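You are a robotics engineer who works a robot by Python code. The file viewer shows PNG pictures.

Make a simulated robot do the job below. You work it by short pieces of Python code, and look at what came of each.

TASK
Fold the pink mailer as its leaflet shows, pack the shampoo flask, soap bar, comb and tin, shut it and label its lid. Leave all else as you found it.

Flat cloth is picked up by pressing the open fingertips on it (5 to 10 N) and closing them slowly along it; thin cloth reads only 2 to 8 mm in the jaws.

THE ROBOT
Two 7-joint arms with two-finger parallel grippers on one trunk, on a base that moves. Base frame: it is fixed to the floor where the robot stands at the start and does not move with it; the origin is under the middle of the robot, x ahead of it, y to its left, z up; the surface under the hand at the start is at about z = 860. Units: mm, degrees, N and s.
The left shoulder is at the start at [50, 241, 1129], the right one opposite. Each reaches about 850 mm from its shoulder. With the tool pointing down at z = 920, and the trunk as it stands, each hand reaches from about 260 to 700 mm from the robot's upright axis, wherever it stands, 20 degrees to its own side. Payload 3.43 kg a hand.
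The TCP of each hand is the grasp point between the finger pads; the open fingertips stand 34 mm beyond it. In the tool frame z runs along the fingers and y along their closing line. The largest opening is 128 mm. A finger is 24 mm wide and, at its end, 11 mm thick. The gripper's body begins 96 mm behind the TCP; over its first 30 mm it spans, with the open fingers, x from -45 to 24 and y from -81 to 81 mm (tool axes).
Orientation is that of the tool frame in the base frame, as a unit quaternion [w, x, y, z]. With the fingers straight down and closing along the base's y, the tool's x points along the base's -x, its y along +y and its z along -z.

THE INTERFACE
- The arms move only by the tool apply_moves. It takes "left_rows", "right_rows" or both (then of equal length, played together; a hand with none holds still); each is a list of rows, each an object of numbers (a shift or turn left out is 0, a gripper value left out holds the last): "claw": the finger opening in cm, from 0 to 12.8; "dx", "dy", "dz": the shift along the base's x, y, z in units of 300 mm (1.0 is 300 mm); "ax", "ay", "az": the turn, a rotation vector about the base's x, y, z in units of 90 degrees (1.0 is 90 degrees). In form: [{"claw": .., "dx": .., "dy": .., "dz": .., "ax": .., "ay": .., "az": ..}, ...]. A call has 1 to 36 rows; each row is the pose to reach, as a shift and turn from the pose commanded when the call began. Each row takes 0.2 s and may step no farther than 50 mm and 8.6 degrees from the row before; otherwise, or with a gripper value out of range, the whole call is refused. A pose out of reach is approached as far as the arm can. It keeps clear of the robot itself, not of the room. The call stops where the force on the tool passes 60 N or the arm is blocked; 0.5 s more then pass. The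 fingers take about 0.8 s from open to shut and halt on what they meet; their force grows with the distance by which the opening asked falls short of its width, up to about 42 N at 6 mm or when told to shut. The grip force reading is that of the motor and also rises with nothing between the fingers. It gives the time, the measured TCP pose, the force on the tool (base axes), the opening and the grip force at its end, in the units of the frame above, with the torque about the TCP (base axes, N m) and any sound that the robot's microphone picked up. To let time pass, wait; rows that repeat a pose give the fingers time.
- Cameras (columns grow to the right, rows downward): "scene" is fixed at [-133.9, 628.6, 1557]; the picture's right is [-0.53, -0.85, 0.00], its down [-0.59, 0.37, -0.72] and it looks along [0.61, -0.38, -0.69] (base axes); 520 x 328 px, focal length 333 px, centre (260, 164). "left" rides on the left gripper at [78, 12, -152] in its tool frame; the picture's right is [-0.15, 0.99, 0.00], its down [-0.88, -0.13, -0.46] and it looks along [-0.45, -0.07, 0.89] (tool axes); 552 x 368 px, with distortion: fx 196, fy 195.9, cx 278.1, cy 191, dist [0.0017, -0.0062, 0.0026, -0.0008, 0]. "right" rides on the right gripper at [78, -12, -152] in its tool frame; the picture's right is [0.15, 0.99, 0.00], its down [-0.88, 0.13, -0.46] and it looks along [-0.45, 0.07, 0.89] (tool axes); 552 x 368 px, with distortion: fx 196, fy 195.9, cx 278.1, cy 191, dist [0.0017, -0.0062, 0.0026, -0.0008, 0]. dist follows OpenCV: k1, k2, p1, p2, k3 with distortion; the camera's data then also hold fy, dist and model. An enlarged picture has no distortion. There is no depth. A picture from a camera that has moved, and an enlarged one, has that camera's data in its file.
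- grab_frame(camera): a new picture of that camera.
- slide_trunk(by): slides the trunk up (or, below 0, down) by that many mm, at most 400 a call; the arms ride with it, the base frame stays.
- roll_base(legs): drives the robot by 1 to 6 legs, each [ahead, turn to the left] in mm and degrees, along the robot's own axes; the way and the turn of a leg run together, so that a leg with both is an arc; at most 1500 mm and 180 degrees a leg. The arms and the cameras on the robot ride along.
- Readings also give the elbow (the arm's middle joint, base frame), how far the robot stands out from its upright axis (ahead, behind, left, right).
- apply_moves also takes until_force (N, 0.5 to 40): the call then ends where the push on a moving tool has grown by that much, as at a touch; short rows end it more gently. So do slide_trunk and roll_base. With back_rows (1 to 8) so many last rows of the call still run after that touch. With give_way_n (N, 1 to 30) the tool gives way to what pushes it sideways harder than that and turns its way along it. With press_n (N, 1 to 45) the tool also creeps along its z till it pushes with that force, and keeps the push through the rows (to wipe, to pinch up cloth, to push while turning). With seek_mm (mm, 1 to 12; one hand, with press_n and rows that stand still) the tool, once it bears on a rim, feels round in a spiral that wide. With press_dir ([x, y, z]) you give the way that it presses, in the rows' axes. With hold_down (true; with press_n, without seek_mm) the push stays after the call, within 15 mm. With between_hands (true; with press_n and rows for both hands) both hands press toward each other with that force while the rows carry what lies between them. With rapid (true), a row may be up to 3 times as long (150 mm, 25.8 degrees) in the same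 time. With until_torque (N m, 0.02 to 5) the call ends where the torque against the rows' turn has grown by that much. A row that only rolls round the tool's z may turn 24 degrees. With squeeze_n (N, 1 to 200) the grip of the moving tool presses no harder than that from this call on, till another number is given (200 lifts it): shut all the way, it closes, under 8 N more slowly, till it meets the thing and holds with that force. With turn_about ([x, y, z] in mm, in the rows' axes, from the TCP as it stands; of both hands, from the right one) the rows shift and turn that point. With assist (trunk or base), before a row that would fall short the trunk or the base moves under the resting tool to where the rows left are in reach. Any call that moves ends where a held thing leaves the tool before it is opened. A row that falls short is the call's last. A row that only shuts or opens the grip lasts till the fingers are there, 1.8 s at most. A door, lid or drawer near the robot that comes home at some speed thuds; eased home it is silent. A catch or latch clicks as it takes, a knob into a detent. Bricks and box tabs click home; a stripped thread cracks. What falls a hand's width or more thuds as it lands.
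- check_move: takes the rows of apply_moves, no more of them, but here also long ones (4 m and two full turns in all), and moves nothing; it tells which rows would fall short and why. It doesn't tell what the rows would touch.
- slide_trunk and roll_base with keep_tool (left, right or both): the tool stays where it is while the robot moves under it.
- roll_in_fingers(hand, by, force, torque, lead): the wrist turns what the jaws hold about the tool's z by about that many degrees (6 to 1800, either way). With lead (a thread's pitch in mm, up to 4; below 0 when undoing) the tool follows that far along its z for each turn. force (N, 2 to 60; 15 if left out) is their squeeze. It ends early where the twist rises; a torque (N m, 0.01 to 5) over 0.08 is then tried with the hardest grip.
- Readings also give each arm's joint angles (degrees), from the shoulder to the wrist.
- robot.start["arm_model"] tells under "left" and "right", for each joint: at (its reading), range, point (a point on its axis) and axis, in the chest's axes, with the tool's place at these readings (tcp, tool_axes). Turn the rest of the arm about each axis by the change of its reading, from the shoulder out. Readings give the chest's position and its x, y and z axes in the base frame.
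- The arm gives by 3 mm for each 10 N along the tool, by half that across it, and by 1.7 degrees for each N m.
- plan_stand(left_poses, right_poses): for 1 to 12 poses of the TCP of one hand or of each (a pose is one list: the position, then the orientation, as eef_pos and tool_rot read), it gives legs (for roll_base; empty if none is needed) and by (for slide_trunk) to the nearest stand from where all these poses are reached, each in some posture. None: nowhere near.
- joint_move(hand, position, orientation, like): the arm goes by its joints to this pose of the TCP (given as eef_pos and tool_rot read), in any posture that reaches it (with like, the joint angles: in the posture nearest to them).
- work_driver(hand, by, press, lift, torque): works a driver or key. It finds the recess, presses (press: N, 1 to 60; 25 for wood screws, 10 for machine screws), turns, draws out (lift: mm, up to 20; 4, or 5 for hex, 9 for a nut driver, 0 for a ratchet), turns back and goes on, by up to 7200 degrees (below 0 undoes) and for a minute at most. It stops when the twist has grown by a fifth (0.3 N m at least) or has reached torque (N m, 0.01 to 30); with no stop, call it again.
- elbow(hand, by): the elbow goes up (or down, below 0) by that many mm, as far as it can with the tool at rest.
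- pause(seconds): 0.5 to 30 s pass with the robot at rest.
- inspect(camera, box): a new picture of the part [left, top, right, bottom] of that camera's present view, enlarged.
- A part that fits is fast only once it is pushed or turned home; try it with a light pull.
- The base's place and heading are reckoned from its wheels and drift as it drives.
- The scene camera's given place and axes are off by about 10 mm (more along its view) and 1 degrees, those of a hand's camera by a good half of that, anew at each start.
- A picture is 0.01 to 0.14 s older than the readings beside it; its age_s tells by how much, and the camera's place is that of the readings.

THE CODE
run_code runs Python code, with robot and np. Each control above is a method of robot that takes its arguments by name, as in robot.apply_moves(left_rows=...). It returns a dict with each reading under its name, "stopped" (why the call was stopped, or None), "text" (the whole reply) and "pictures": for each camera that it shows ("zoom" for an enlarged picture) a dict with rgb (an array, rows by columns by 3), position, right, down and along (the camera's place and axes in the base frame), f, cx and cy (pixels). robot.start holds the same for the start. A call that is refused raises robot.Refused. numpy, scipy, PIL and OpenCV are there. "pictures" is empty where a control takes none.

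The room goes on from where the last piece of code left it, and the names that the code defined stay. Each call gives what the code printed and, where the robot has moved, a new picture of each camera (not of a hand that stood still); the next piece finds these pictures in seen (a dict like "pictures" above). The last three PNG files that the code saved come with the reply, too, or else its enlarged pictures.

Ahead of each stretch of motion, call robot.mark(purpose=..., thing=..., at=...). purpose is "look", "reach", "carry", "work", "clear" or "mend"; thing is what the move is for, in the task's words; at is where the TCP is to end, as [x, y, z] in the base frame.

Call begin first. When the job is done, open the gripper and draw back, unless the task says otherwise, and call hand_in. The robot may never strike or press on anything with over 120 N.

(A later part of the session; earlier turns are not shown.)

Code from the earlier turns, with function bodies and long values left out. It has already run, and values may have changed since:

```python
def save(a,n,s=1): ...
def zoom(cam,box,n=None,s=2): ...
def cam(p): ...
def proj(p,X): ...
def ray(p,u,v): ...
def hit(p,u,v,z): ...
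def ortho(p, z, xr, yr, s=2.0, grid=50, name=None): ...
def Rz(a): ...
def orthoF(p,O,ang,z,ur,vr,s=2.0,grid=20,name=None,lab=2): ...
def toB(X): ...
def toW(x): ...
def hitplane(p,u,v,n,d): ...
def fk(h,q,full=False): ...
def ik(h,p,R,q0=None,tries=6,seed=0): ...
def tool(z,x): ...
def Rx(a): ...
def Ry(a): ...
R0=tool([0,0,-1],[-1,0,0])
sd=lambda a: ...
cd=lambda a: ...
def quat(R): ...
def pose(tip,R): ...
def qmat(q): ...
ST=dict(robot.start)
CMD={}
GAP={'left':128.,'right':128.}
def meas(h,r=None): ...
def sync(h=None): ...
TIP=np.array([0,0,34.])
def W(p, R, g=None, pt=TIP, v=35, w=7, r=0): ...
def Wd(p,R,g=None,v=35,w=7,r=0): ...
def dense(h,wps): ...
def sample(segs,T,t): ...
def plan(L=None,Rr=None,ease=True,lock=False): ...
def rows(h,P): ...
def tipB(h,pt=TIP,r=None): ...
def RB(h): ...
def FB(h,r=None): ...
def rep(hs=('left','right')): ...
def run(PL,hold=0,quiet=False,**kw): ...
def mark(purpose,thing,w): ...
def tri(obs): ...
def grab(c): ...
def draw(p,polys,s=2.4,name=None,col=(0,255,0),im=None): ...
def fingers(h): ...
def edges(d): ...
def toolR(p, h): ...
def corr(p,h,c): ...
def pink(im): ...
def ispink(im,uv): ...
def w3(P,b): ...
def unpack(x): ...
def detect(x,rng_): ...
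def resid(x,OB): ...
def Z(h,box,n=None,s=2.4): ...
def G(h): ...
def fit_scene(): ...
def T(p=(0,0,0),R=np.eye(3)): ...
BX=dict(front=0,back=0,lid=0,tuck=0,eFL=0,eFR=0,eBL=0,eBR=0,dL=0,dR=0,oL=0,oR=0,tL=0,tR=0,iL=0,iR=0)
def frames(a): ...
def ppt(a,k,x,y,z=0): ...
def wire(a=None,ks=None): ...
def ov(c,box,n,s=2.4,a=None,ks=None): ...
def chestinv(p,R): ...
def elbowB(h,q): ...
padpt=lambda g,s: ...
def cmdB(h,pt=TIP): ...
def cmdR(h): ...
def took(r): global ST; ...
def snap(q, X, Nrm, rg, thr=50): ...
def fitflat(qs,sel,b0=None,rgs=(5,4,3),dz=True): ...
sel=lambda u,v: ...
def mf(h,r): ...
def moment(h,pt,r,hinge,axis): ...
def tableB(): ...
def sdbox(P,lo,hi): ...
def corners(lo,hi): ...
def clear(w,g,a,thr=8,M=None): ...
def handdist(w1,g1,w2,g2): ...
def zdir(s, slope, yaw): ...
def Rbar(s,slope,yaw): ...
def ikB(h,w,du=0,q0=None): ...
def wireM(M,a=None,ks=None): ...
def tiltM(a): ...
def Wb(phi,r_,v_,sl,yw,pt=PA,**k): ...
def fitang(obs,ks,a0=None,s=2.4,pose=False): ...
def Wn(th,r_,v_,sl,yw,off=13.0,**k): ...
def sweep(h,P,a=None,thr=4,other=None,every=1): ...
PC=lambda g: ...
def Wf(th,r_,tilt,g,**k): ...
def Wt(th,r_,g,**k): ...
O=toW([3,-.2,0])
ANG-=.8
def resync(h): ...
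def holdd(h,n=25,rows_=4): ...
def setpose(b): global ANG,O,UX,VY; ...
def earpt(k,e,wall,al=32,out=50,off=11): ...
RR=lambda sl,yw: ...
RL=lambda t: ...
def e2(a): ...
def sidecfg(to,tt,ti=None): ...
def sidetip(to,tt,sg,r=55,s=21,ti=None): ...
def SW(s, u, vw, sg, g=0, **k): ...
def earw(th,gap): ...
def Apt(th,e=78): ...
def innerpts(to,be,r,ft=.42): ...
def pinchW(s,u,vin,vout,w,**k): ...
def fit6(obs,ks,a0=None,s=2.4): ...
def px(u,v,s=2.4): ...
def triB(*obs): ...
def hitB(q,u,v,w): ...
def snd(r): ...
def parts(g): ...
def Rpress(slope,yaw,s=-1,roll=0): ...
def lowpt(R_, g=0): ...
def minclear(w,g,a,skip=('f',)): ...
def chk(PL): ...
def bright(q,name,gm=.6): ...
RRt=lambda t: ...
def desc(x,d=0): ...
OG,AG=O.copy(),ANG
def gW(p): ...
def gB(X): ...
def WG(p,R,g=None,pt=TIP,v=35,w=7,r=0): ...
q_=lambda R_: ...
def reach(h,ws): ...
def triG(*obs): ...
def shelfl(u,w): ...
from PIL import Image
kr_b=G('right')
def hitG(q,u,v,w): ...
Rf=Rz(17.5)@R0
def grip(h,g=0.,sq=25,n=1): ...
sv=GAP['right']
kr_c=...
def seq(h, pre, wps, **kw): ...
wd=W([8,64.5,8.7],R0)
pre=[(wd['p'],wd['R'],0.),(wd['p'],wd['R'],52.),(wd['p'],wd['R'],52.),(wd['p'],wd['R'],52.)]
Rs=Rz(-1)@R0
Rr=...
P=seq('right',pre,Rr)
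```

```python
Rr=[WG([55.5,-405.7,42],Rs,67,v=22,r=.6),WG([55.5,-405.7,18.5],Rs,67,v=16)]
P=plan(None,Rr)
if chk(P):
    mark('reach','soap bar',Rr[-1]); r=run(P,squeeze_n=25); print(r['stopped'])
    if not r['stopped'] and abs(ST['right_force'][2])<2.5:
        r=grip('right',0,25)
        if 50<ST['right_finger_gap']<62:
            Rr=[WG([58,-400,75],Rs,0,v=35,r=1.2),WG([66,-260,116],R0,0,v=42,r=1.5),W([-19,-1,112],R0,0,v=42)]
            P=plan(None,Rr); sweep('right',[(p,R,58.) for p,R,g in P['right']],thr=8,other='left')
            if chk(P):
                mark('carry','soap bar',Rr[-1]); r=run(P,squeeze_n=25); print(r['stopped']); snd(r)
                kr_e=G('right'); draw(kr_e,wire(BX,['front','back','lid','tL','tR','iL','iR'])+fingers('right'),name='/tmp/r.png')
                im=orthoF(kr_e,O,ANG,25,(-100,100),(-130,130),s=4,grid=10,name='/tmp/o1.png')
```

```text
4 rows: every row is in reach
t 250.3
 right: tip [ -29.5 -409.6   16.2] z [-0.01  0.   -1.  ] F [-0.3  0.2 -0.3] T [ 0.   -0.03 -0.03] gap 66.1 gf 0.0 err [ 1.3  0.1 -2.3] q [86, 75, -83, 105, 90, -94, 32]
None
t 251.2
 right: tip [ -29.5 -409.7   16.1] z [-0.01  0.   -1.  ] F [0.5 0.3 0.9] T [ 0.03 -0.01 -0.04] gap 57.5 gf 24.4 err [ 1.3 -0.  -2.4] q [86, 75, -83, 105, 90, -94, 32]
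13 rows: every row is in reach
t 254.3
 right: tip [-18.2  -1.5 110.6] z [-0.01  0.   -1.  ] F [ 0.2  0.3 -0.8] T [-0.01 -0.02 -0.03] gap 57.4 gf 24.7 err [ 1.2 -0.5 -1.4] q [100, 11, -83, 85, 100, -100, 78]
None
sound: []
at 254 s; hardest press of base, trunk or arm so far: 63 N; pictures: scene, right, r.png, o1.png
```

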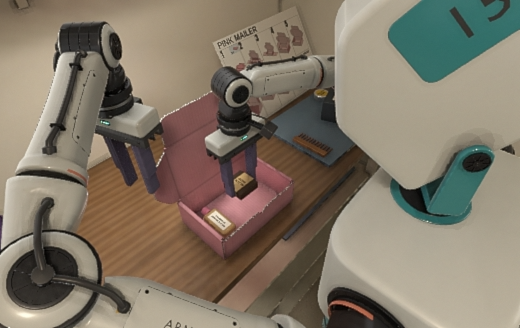

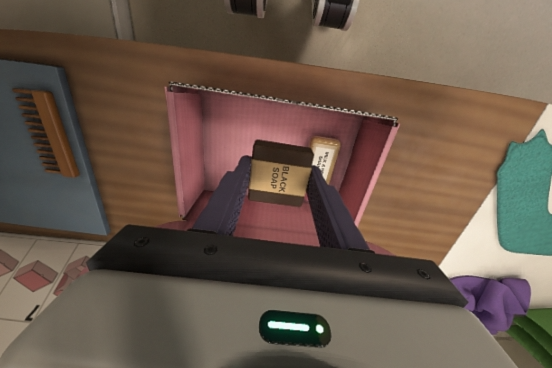

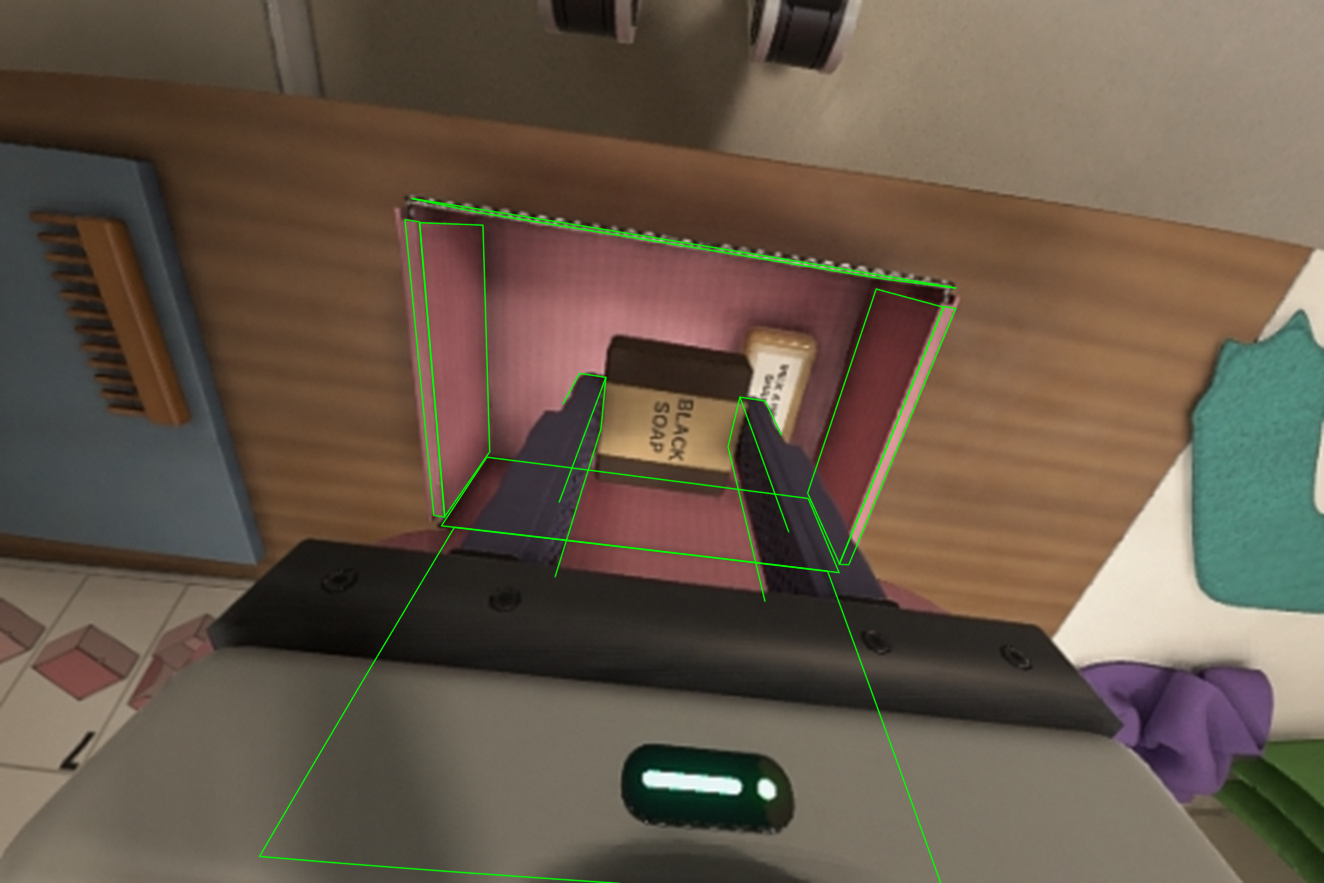

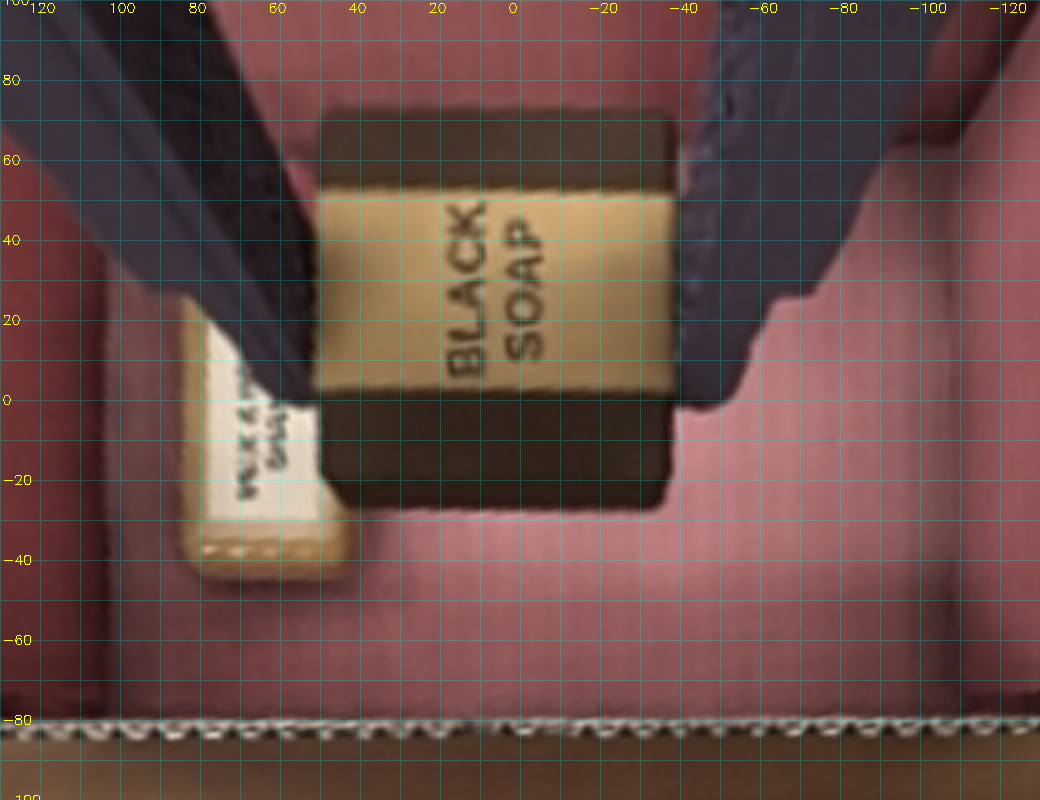

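```python
Rr=[W([-21,0.5,42],R0,0,v=32),W([-21,0.5,10.8],R0,0,v=15)]
P=plan(None,Rr)
if chk(P):
    mark('carry','soap bar',Rr[-1]); r=run(P,hold=1,squeeze_n=25); print(r['stopped']); snd(r)
    if not r['stopped'] and abs(ST['right_force'][2])<4 and toB(meas('right')[0]+meas('right')[1]@TIP)[2]<12:
        p,R=CMD['right']
        r=run({'right':[(p,R,64.)]*2},squeeze_n=25)
        if ST['right_finger_gap']>61:
            Rr=[W([-20,0,108],R0,64,v=36,r=1.2),W([-8,-150,116],R0,64,v=44,r=1.),WG([82,-270,105],R0,66,v=44,r=1.2),WG([97,-331,62],R0,66,v=35)]
            P=plan(None,Rr); sweep('right',P['right'],thr=4,other='left')
            if chk(P):
                mark('reach','comb',Rr[-1]); r=run(P,squeeze_n=25); print(r['stopped']); snd(r)
                kr_f=G('right'); im=orthoF(kr_f,OG,AG,17,(0,200),(-430,-230),s=4.5,grid=10,name='/tmp/o1.png')
```

```text
6 rows: every row is in reach
t 255.8
 right: tip [-21.1   2.    8.6] z [-0.01  0.   -1.  ] F [-0.   0.2 -1.6] T [-0.01  0.02  0.  ] gap 57.4 gf 24.1 err [ 0.3  1.5 -2.2] q [91, 12, -90, 89, 92, -90, 80]
None
sound: []
t 256.9
 right: tip [-21.    1.9   9.1] z [-0.01  0.   -1.  ] F [-0.7 -0.5  0.4] T [-0.04  0.01  0.01] gap 66.1 gf 0.1 err [ 0.4  1.3 -1.7] q [91, 12, -90, 89, 92, -90, 80]
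13 rows: every row is in reach
t 260.1
 right: tip [  11.3 -335.4   61.6] z [-0.01 -0.   -1.  ] F [-0.4 -0.6  0.5] T [-0.01  0.01  0.  ] gap 65.9 gf 0.1 err [ 0.7 -0.4 -0.4] q [94, 61, -84, 99, 94, -100, 40]
None
sound: []
at 260 s; hardest press of base, trunk or arm so far: 63 N; pictures: scene, right, o1.png
```

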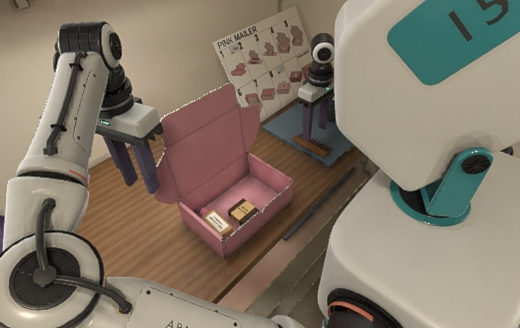

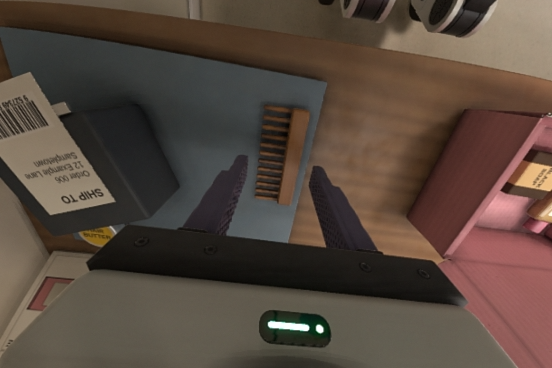

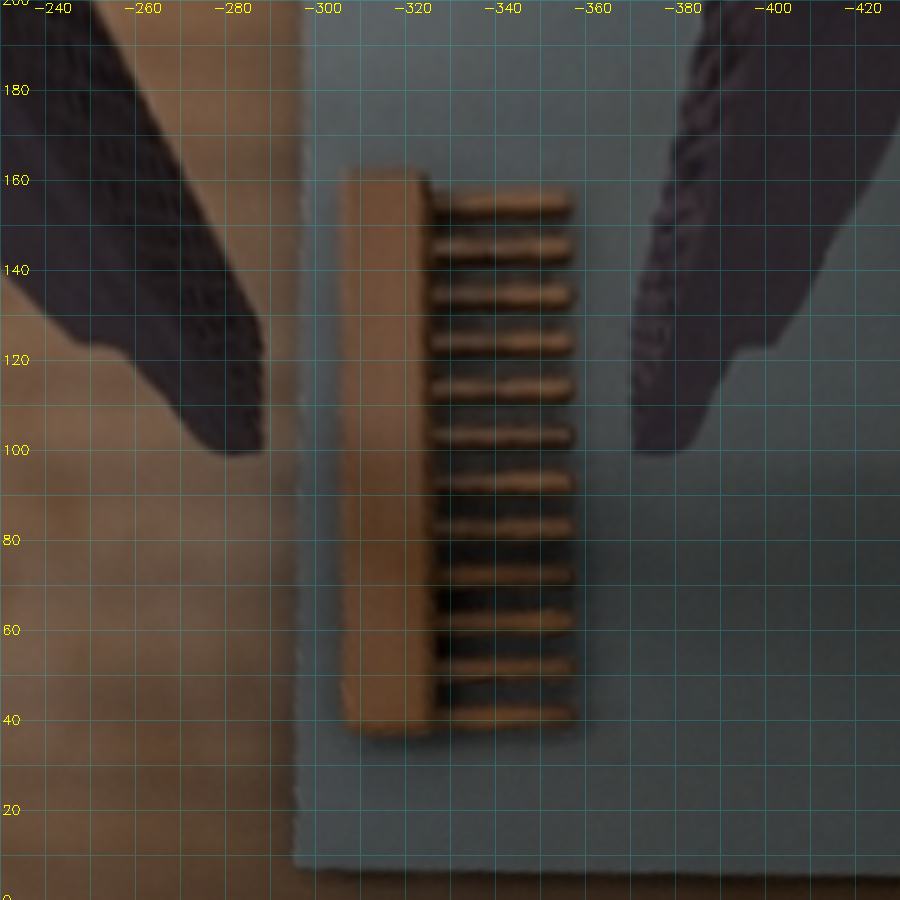

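```python
Rr=[WG([97.5,-331.7,34],R0,64,v=22,r=.6),WG([97.5,-331.7,12.5],R0,64,v=14)]
P=plan(None,Rr)
if chk(P):
    mark('reach','comb',Rr[-1]); r=run(P,squeeze_n=15); print(r['stopped'])
    if not r['stopped'] and abs(ST['right_force'][2])<3:
        r=grip('right',0,15)
        if 46<ST['right_finger_gap']<56:
            Rr=[WG([92,-325,75],R0,0,v=35,r=1.2),W([-2,-215,112],R0,0,v=40,r=1.5),W([6,-67,108],R0,0,v=38)]
            P=plan(None,Rr); sweep('right',[(p,R,52.) for p,R,g in P['right']],thr=8,other='left')
            if chk(P):
                mark('carry','comb',Rr[-1]); r=run(P,squeeze_n=15); print(r['stopped']); snd(r)
                kr_g=G('right'); draw(kr_g,wire(BX,['front','back','lid','tL','tR','iL','iR'])+fingers('right'),name='/tmp/r.png')
                im=orthoF(kr_g,O,ANG,25,(-100,100),(-130,130),s=4,grid=10,name='/tmp/o1.png')
```

```text
4 rows: every row is in reach
t 261.2
 right: tip [  11.7 -334.2   12. ] z [-0.01 -0.   -1.  ] F [-0.9 -0.6  4.5] T [ 0.1  -0.02  0.05] gap 65.8 gf 0.0 err [ 0.6  1.5 -0.5] q [89, 61, -86, 100, 90, -93, 40]
None
at 261 s; hardest press of base, trunk or arm so far: 63 N; pictures: scene, right
```

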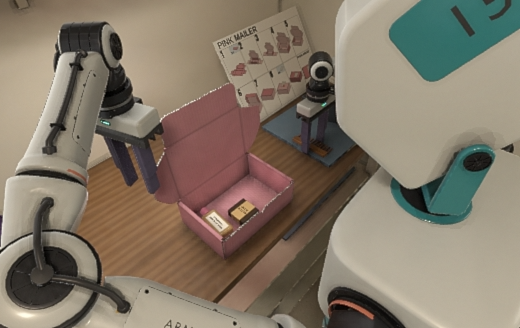

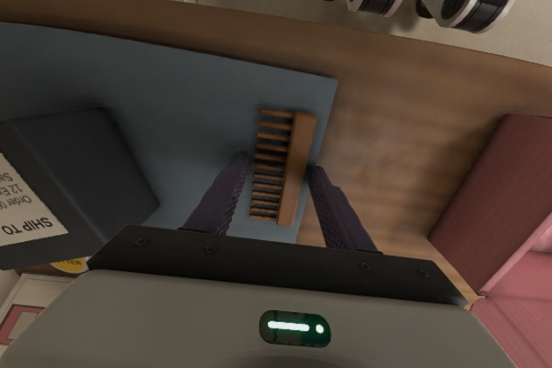

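```python
w_=WG([97.5,-332.3,14],R0)
r=run({'right':[(w_['p'],w_['R'],64.),(w_['p'],w_['R'],0.)]},squeeze_n=15)
if 46<ST['right_finger_gap']<56:
    Rr=[WG([92,-325,75],R0,0,v=35,r=1.2),W([-2,-215,112],R0,0,v=40,r=1.5),W([6,-67,108],R0,0,v=38)]
    P=plan(None,Rr); sweep('right',[(p,R,52.) for p,R,g in P['right']],thr=8,other='left')
    if chk(P):
        mark('carry','comb',Rr[-1]); r=run(P,squeeze_n=15); print(r['stopped']); snd(r)
        kr_g=G('right'); draw(kr_g,wire(BX,['front','back','lid','tL','tR','iL','iR'])+fingers('right'),name='/tmp/r.png')
        im=orthoF(kr_g,O,ANG,25,(-100,100),(-130,130),s=4,grid=10,name='/tmp/o1.png')
```

```text
t 264.2
 right: tip [  11.1 -335.    12. ] z [-0.01 -0.   -1.  ] F [ 0.4  0.1 -0.8] T [ 0.    0.   -0.01] gap 51.4 gf 13.2 err [-0.1  1.3 -2. ] q [89, 62, -86, 100, 90, -93, 40]
10 rows: every row is in reach
t 266.7
 right: tip [  6.1 -65.9 107.6] z [-0.01 -0.   -1.  ] F [ 0.8  0.4 -1.3] T [ 0.04  0.03 -0.03] gap 51.4 gf 12.8 err [ 0.3  1.2 -0.4] q [98, 21, -82, 89, 98, -101, 71]
None
sound: []
at 267 s; hardest press of base, trunk or arm so far: 63 N; pictures: scene, right, r.png, o1.png
```

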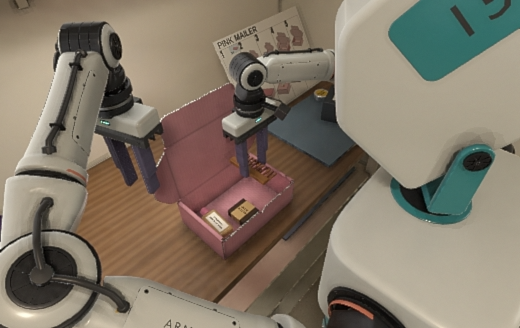

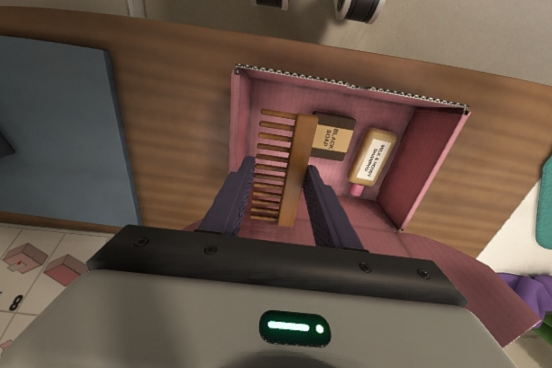

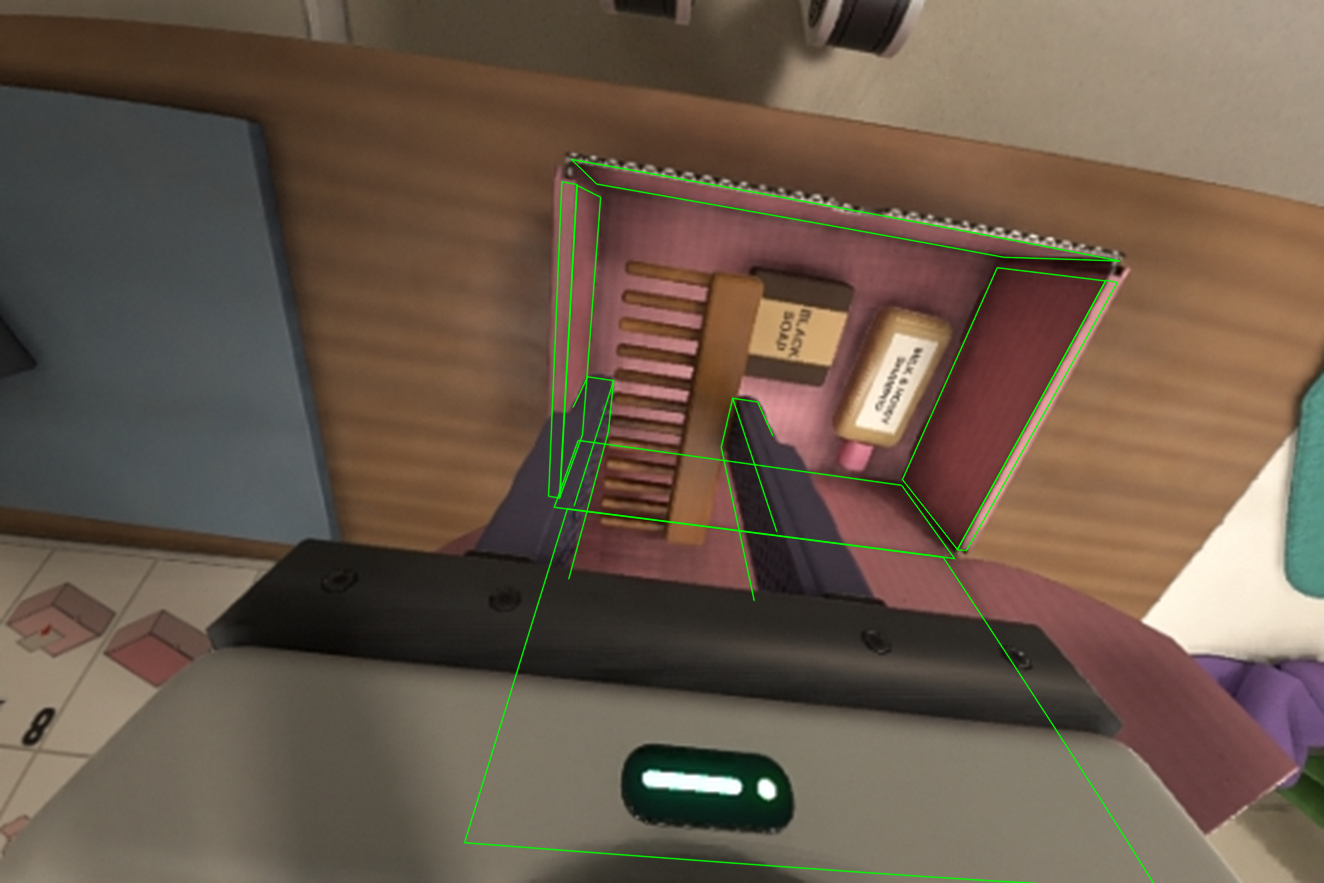

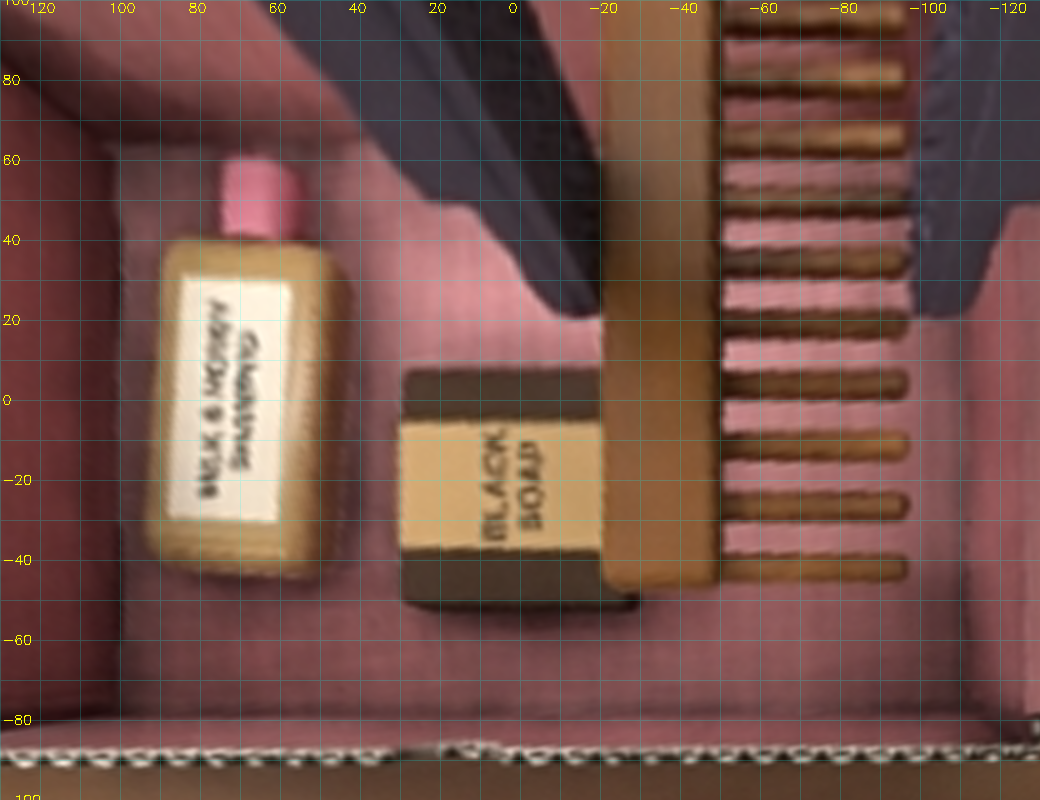

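```python
Rr=[W([10.5,-68.7,38],R0,0,v=32),W([10.5,-68.7,5.5],R0,0,v=15)]
P=plan(None,Rr); sweep('right',[(p,R,57.) for p,R,g in P['right']],thr=2)
if chk(P):
    mark('carry','comb',Rr[-1]); r=run(P,hold=1,squeeze_n=15); print(r['stopped']); snd(r)
# the tin, from the pictures so far
im=orthoF(kr_b,OG,AG,38,(160,300),(-650,-510),s=5,grid=10,name='/tmp/o1.png')
print(tipB('right') if 0 else '')
```

```text
row 2 [ 10. -69.  38.] F-/tR:1 F-/iR:1 999
  row 3 [ 11. -69.  25.] F-/tR:1 F-/iR:1 999
  row 4 [ 11. -69.  12.] F-/tR:1 F-/iR:1 999
  row 5 [ 11. -69.   6.] F-/tR:1 F-/iR:1 f+/table:6 f-/table:6 999
6 rows: every row is in reach
t 268.2
 right: tip [  9.1 -68.2   4.2] z [-0.01 -0.   -1.  ] F [ 0.  -0.6  0.7] T [0.   0.   0.02] gap 51.4 gf 13.1 err [-1.2  0.5 -1.3] q [90, 22, -89, 92, 90, -91, 71]
None
sound: []
at 268 s; hardest press of base, trunk or arm so far: 63 N; pictures: scene, right, o1.png
```

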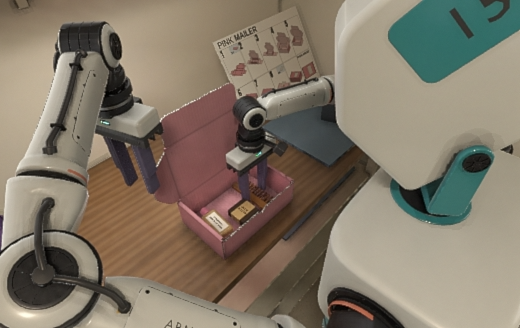

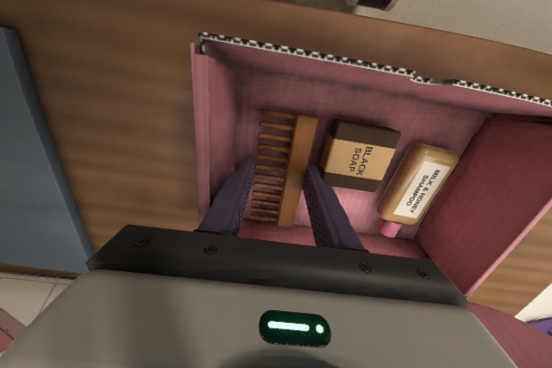

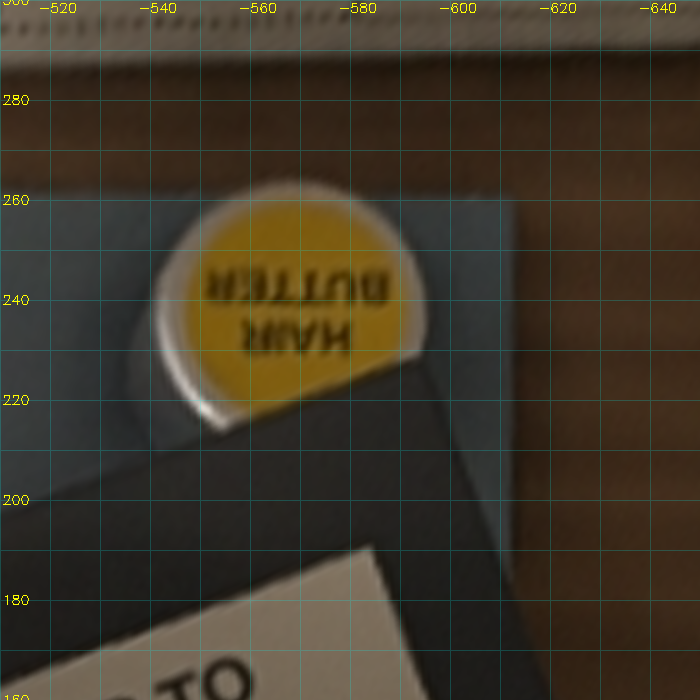

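```python
q=Z('scene',[290,70,350,110]); ks_t=q
Image.fromarray(q['rgb']).resize((int(q['rgb'].shape[1]*2.4),int(q['rgb'].shape[0]*2.4)),Image.LANCZOS).save('/tmp/s.png')
print(gB(kr_b['position']),gB(kr_f['position']))
im=orthoF(kr_b,OG,AG,85,(0,260),(-650,-420),s=4,grid=10,name='/tmp/o1.png')
im=orthoF(kr_f,OG,AG,85,(0,260),(-650,-420),s=4,grid=10,name='/tmp/o2.png')
```

```text
[  79.9227239  -442.65573722  280.58042395] [  20.1989927  -344.11986426  250.38808224]
at 268 s; hardest press of base, trunk or arm so far: 63 N; pictures: s.png, o1.png, o2.png
```

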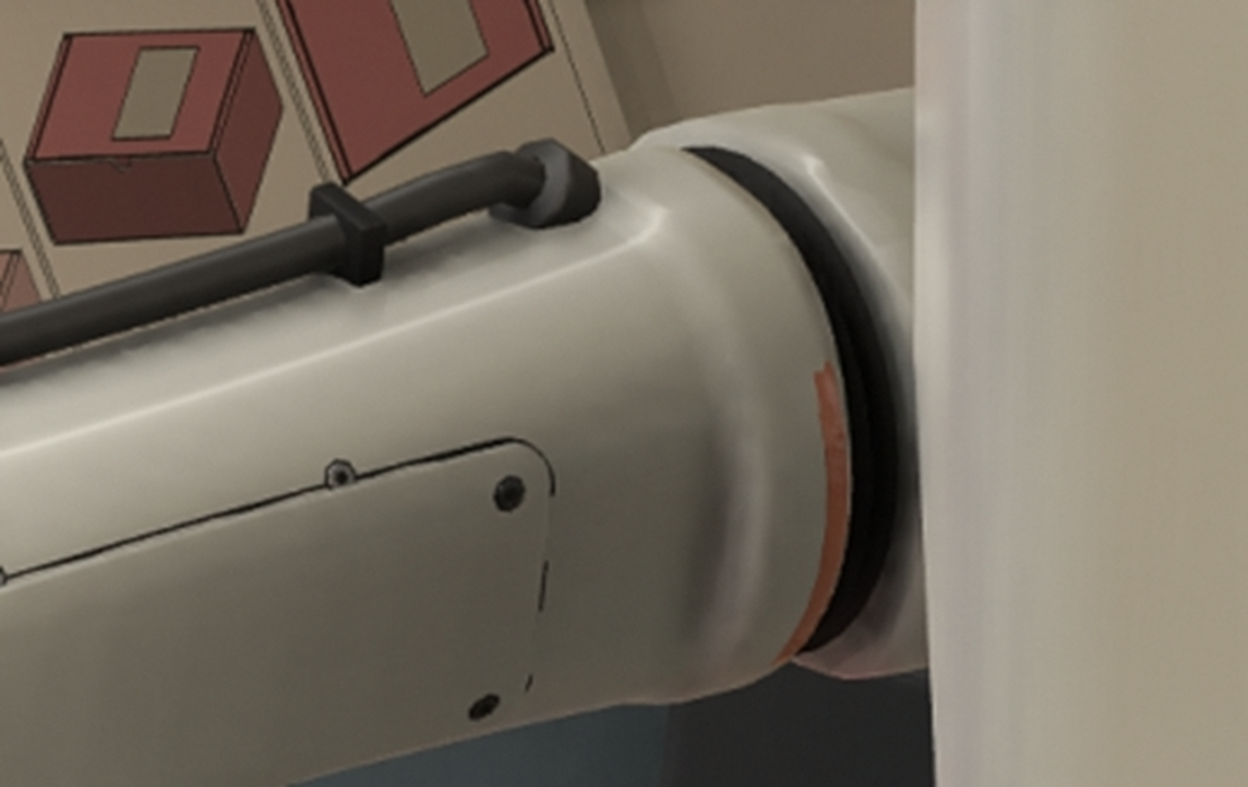

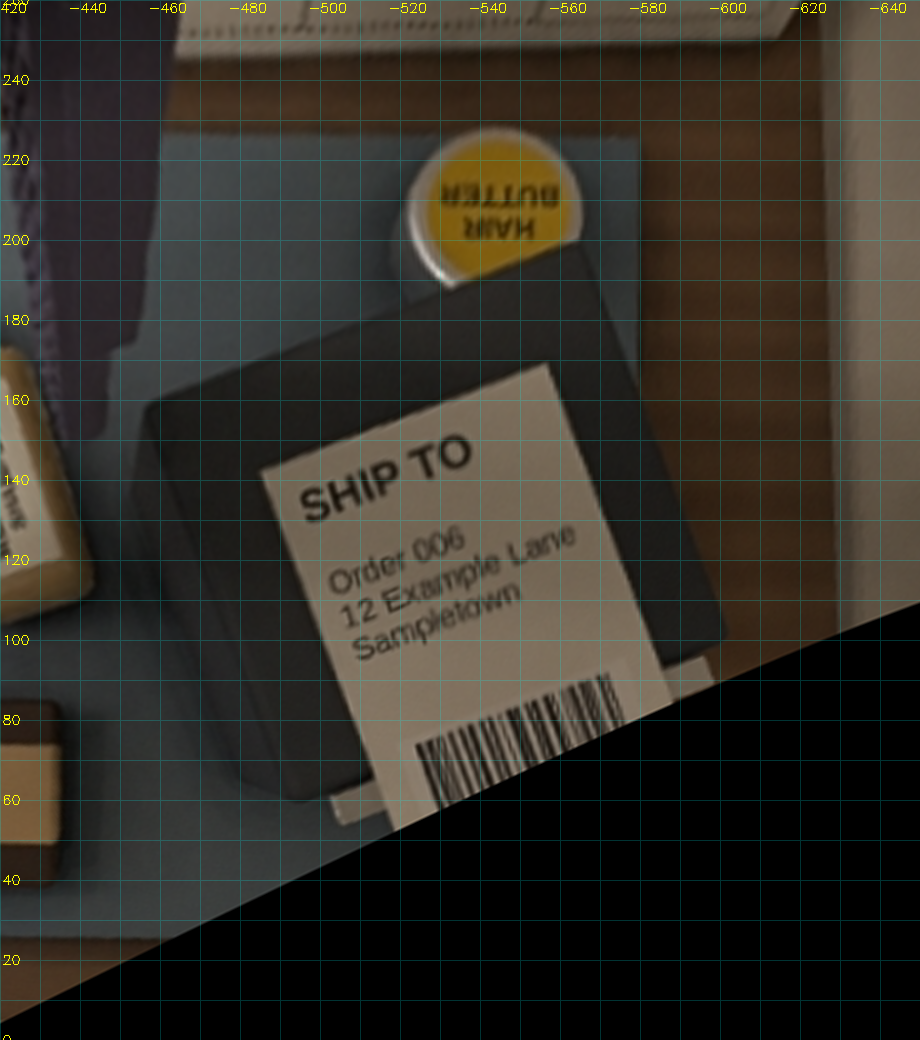

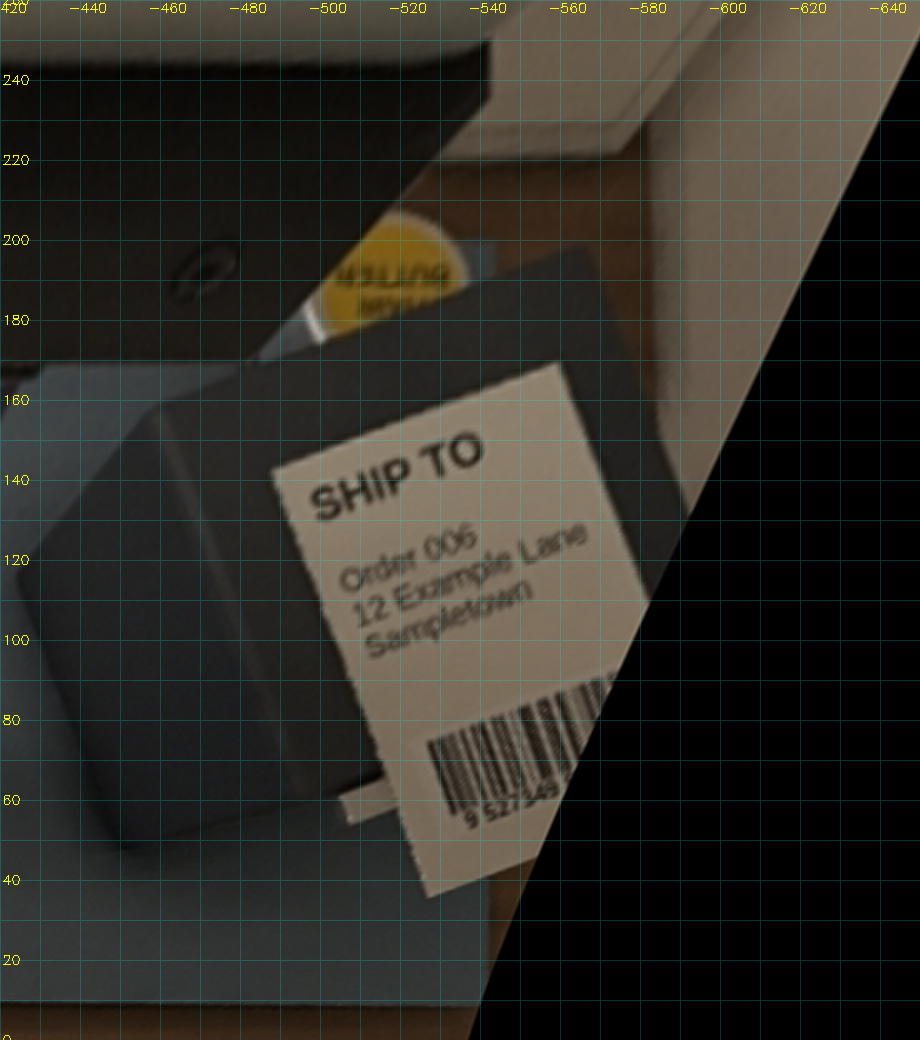

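```python
for psi,th in [(-10,15),(-10,20),(0,15),(-20,15),(-20,20)]:
    Rt=Rz(psi)@Ry(-th)@R0
    ws=[WG([238,-571,75],Rt),WG([240,-571,16],Rt)]
    print(psi,th,Rt[:,2].round(2),[ikB('right',w) for w in ws],reach('right',ws)[:150])
```

```text
-10 15 [ 0.25 -0.04 -0.97] [(0.0, [94, 56, -81, 46, 83, -85, 1], [-206.0, -496.0, 287.0]), (0.0, [84, 57, -76, 47, 81, -79, 1], [-208.0, -497.0, 257.0])] every row is in reach
-10 20 [ 0.34 -0.06 -0.94] [(0.0, [90, 62, -78, 57, 82, -80, 5], [-232.0, -515.0, 277.0]), (0.0, [80, 62, -72, 57, 79, -75, 6], [-234.0, -515.0, 249.0])] every row is in reach
0 15 [ 0.26  0.   -0.97] [(0.0, [93, 56, -80, 43, 85, -85, -12], [-203.0, -494.0, 287.0]), (0.0, [84, 56, -75, 44, 83, -80, -12], [-205.0, -495.0, 257.0])] every row is in reach
-20 15 [ 0.24 -0.09 -0.97] [(0.0, [94, 56, -83, 48, 81, -85, 13], [-205.0, -496.0, 288.0]), (0.0, [84, 57, -77, 49, 79, -79, 14], [-207.0, -497.0, 259.0])] every row is in reach
-20 20 [ 0.32 -0.12 -0.94] [(0.0, [91, 62, -80, 59, 78, -81, 18], [-230.0, -514.0, 279.0]), (0.0, [81, 62, -74, 59, 76, -75, 19], [-231.0, -514.0, 251.0])] every row is in reach
at 268 s; hardest press of base, trunk or arm so far: 63 N; pictures: scene
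```

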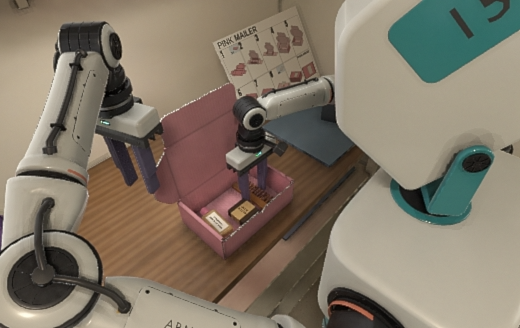

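```python
Rt=Rz(-12)@Ry(-15)@R0
p,R=CMD['right']
pre=[(p,R,55.5)]*2
Rr=[W([8,-66.5,108],R0,55.5,v=36,r=1.2),W([6,-215,122],R0,62,v=44,r=1.2),WG([130,-340,126],Rz(-5)@Ry(-7)@R0,70,v=44,r=1.5),WG([225,-520,116],Rt,74,v=44,r=1.5),WG([238,-568,84],Rt,74,v=30)]
P=seq('right',pre,Rr)
sweep('right',P['right'],thr=3)
print([gB(p+R@TIP).round().tolist() for p,R,g in P['right']][5:])
if chk(P):
    r=run({'right':pre},squeeze_n=25)
    if ST['right_finger_gap']>53.5:
        mark('reach','tin',Rr[-1]); r=run({'right':P['right'][2:]},squeeze_n=25); print(r['stopped']); snd(r)
        kr_h=G('right'); im=orthoF(kr_h,OG,AG,33,(160,300),(-650,-490),s=5,grid=10,name='/tmp/o1.png')
        im=orthoF(kr_h,OG,AG,85,(0,260),(-650,-420),s=4,grid=10,name='/tmp/o2.png'); print(gB(kr_h['position']))
```

```text
row 0 [ 11. -69.   6.] F-/tR:2 F-/iR:2 f+/table:6 f-/table:6 999
  row 1 [ 11. -69.   6.] F-/tR:2 F-/iR:2 f+/table:6 f-/table:6 999
  row 2 [ 10. -68.  23.] F-/tR:2 F-/iR:2 999
[[94.0, -92.0, 108.0], [93.0, -132.0, 115.0], [93.0, -175.0, 119.0], [97.0, -218.0, 122.0], [107.0, -261.0, 124.0], [120.0, -302.0, 125.0], [135.0, -343.0, 125.0], [153.0, -383.0, 123.0], [173.0, -422.0, 121.0], [194.0, -461.0, 119.0], [214.0, -499.0, 116.0], [227.0, -531.0, 107.0], [235.0, -556.0, 92.0], [238.0, -568.0, 84.0]]
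19 rows: every row is in reach
t 269.6
 right: tip [  9.1 -69.2   4.9] z [-0.01  0.   -1.  ] F [0.4 0.2 0.4] T [ 0.01 -0.02  0.  ] gap 55.1 gf 0.1 err [-1.2 -0.5 -0.6] q [90, 22, -89, 92, 90, -91, 71]
t 273.5
 right: tip [ 151.9 -571.    82.8] z [ 0.25 -0.05 -0.97] F [0.2 0.4 0.2] T [-0.04  0.02 -0.03] gap 73.3 gf 0.1 err [ 0.1  0.9 -1.1] q [93, 56, -79, 46, 81, -87, 3]
None
sound: []
[ 113.65282852 -554.62974834  246.13730177]
at 273 s; hardest press of base, trunk or arm so far: 63 N; pictures: scene, right, o1.png, o2.png
```

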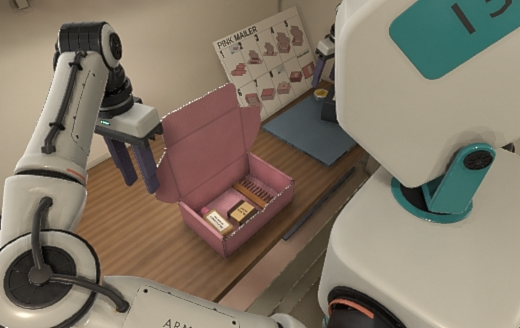

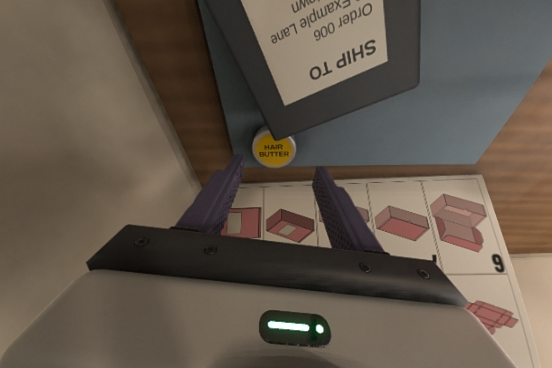

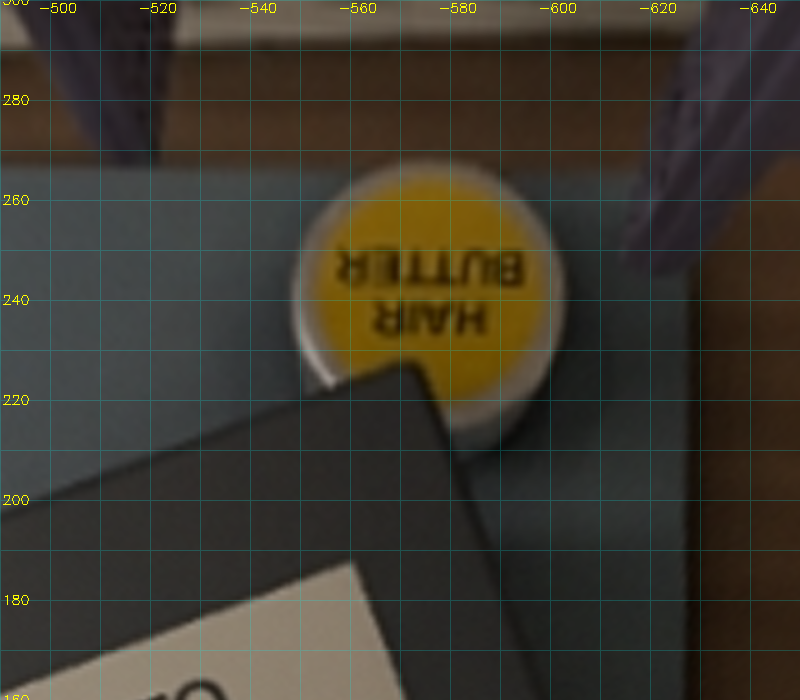

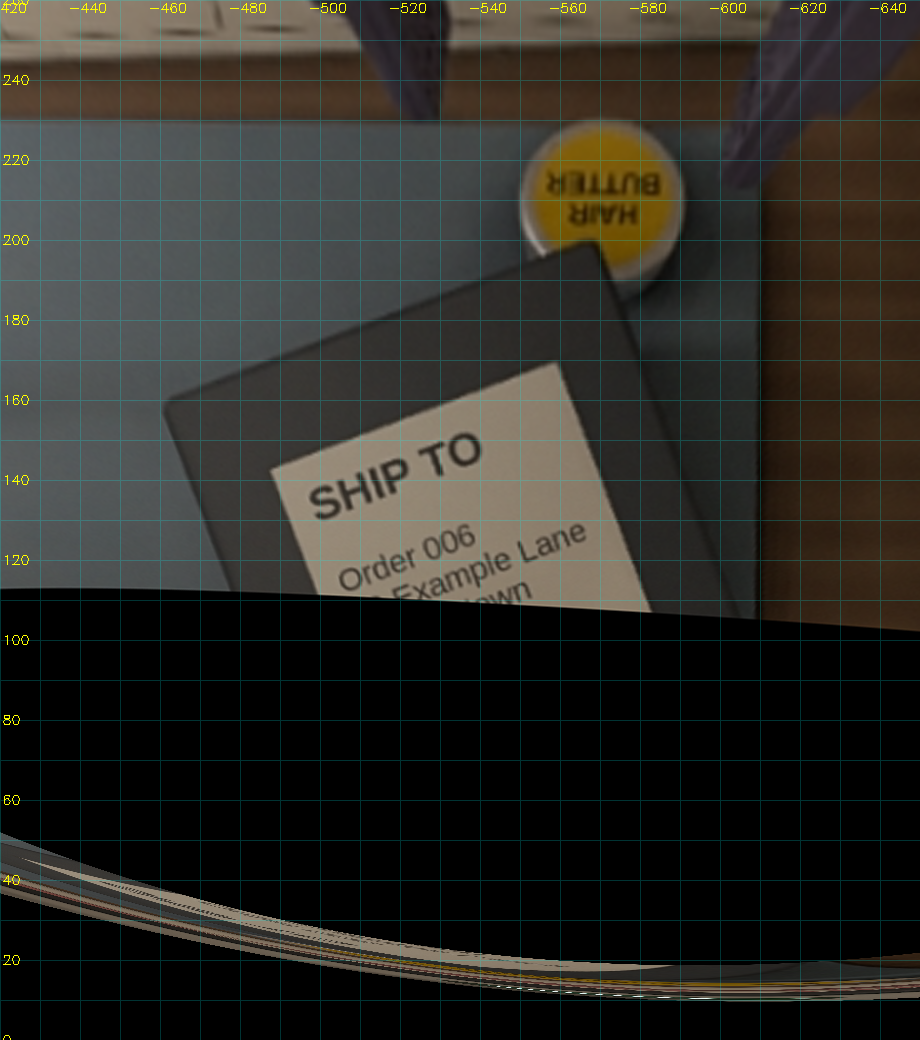

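```python
Rr=[WG([242.5,-574.8,52],Rt,72,v=24,r=.8),WG([242.5,-574.8,18.8],Rt,72,v=17)]
P=plan(None,Rr)
Rt2=Ry(-15)@R0
if chk(P):
    mark('reach','tin',Rr[-1]); r=run(P,squeeze_n=20); print(r['stopped'])
    if not r['stopped'] and abs(ST['right_force'][2])<3:
        r=grip('right',0,20)
        if 48<ST['right_finger_gap']<58:
            Rr=[WG([244,-572,118],Rt,0,v=34,r=1.2),WG([225,-480,128],Rt,0,v=42,r=1.2),WG([122,-290,122],Rz(-4)@Ry(-15)@R0,0,v=44,r=1.5),W([34,-140,118],Rt2,0,v=44,r=1),W([44,0,108],Rt2,0,v=40)]
            P=plan(None,Rr); sweep('right',[(p,R,54.) for p,R,g in P['right']],thr=10,other='left')
            if chk(P):
                mark('carry','tin',Rr[-1]); r=run(P,squeeze_n=20); print(r['stopped']); snd(r)
                kr_i=G('right'); draw(kr_i,wire(BX,['front','back','lid','tuck','dL','dR','tL','tR','iL','iR'])+fingers('right'),name='/tmp/r.png')
                im=orthoF(kr_i,O,ANG,20,(-100,100),(-130,130),s=4,grid=10,name='/tmp/o1.png')
```

```text
5 rows: every row is in reach
t 275.2
 right: tip [ 156.6 -577.2   17.1] z [ 0.24 -0.05 -0.97] F [-0.5 -0.1  0.1] T [0.01 0.03 0.03] gap 72.5 gf 0.2 err [ 0.3  1.5 -1.6] q [88, 55, -83, 44, 85, -78, 2]
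None
t 277.4
 right: tip [ 156.5 -577.3   17. ] z [ 0.24 -0.05 -0.97] F [-0.9 -0.3 -0.2] T [ 0.03  0.02 -0.02] gap 54.5 gf 20.9 err [ 0.3  1.4 -1.7] q [88, 55, -83, 44, 85, -78, 2]
19 rows: every row is in reach
 >> stopped in row 9 (right hand): the held thing left the tool; the commanded pose is now the measured one 
t 279.5
 right: tip [ 121.7 -453.5  126.8] z [ 0.25 -0.05 -0.97] F [-0.3 -0.   0.3] T [0.03 0.   0.02] gap 33.1 gf 0.1 err [0. 0. 0.] q [98, 60, -80, 76, 82, -94, 28]
stopped in row 9 (right hand): the held thing left the tool; the commanded pose is now the measured one
sound: []
at 280 s; hardest press of base, trunk or arm so far: 63 N; pictures: scene, right, r.png, o1.png
```

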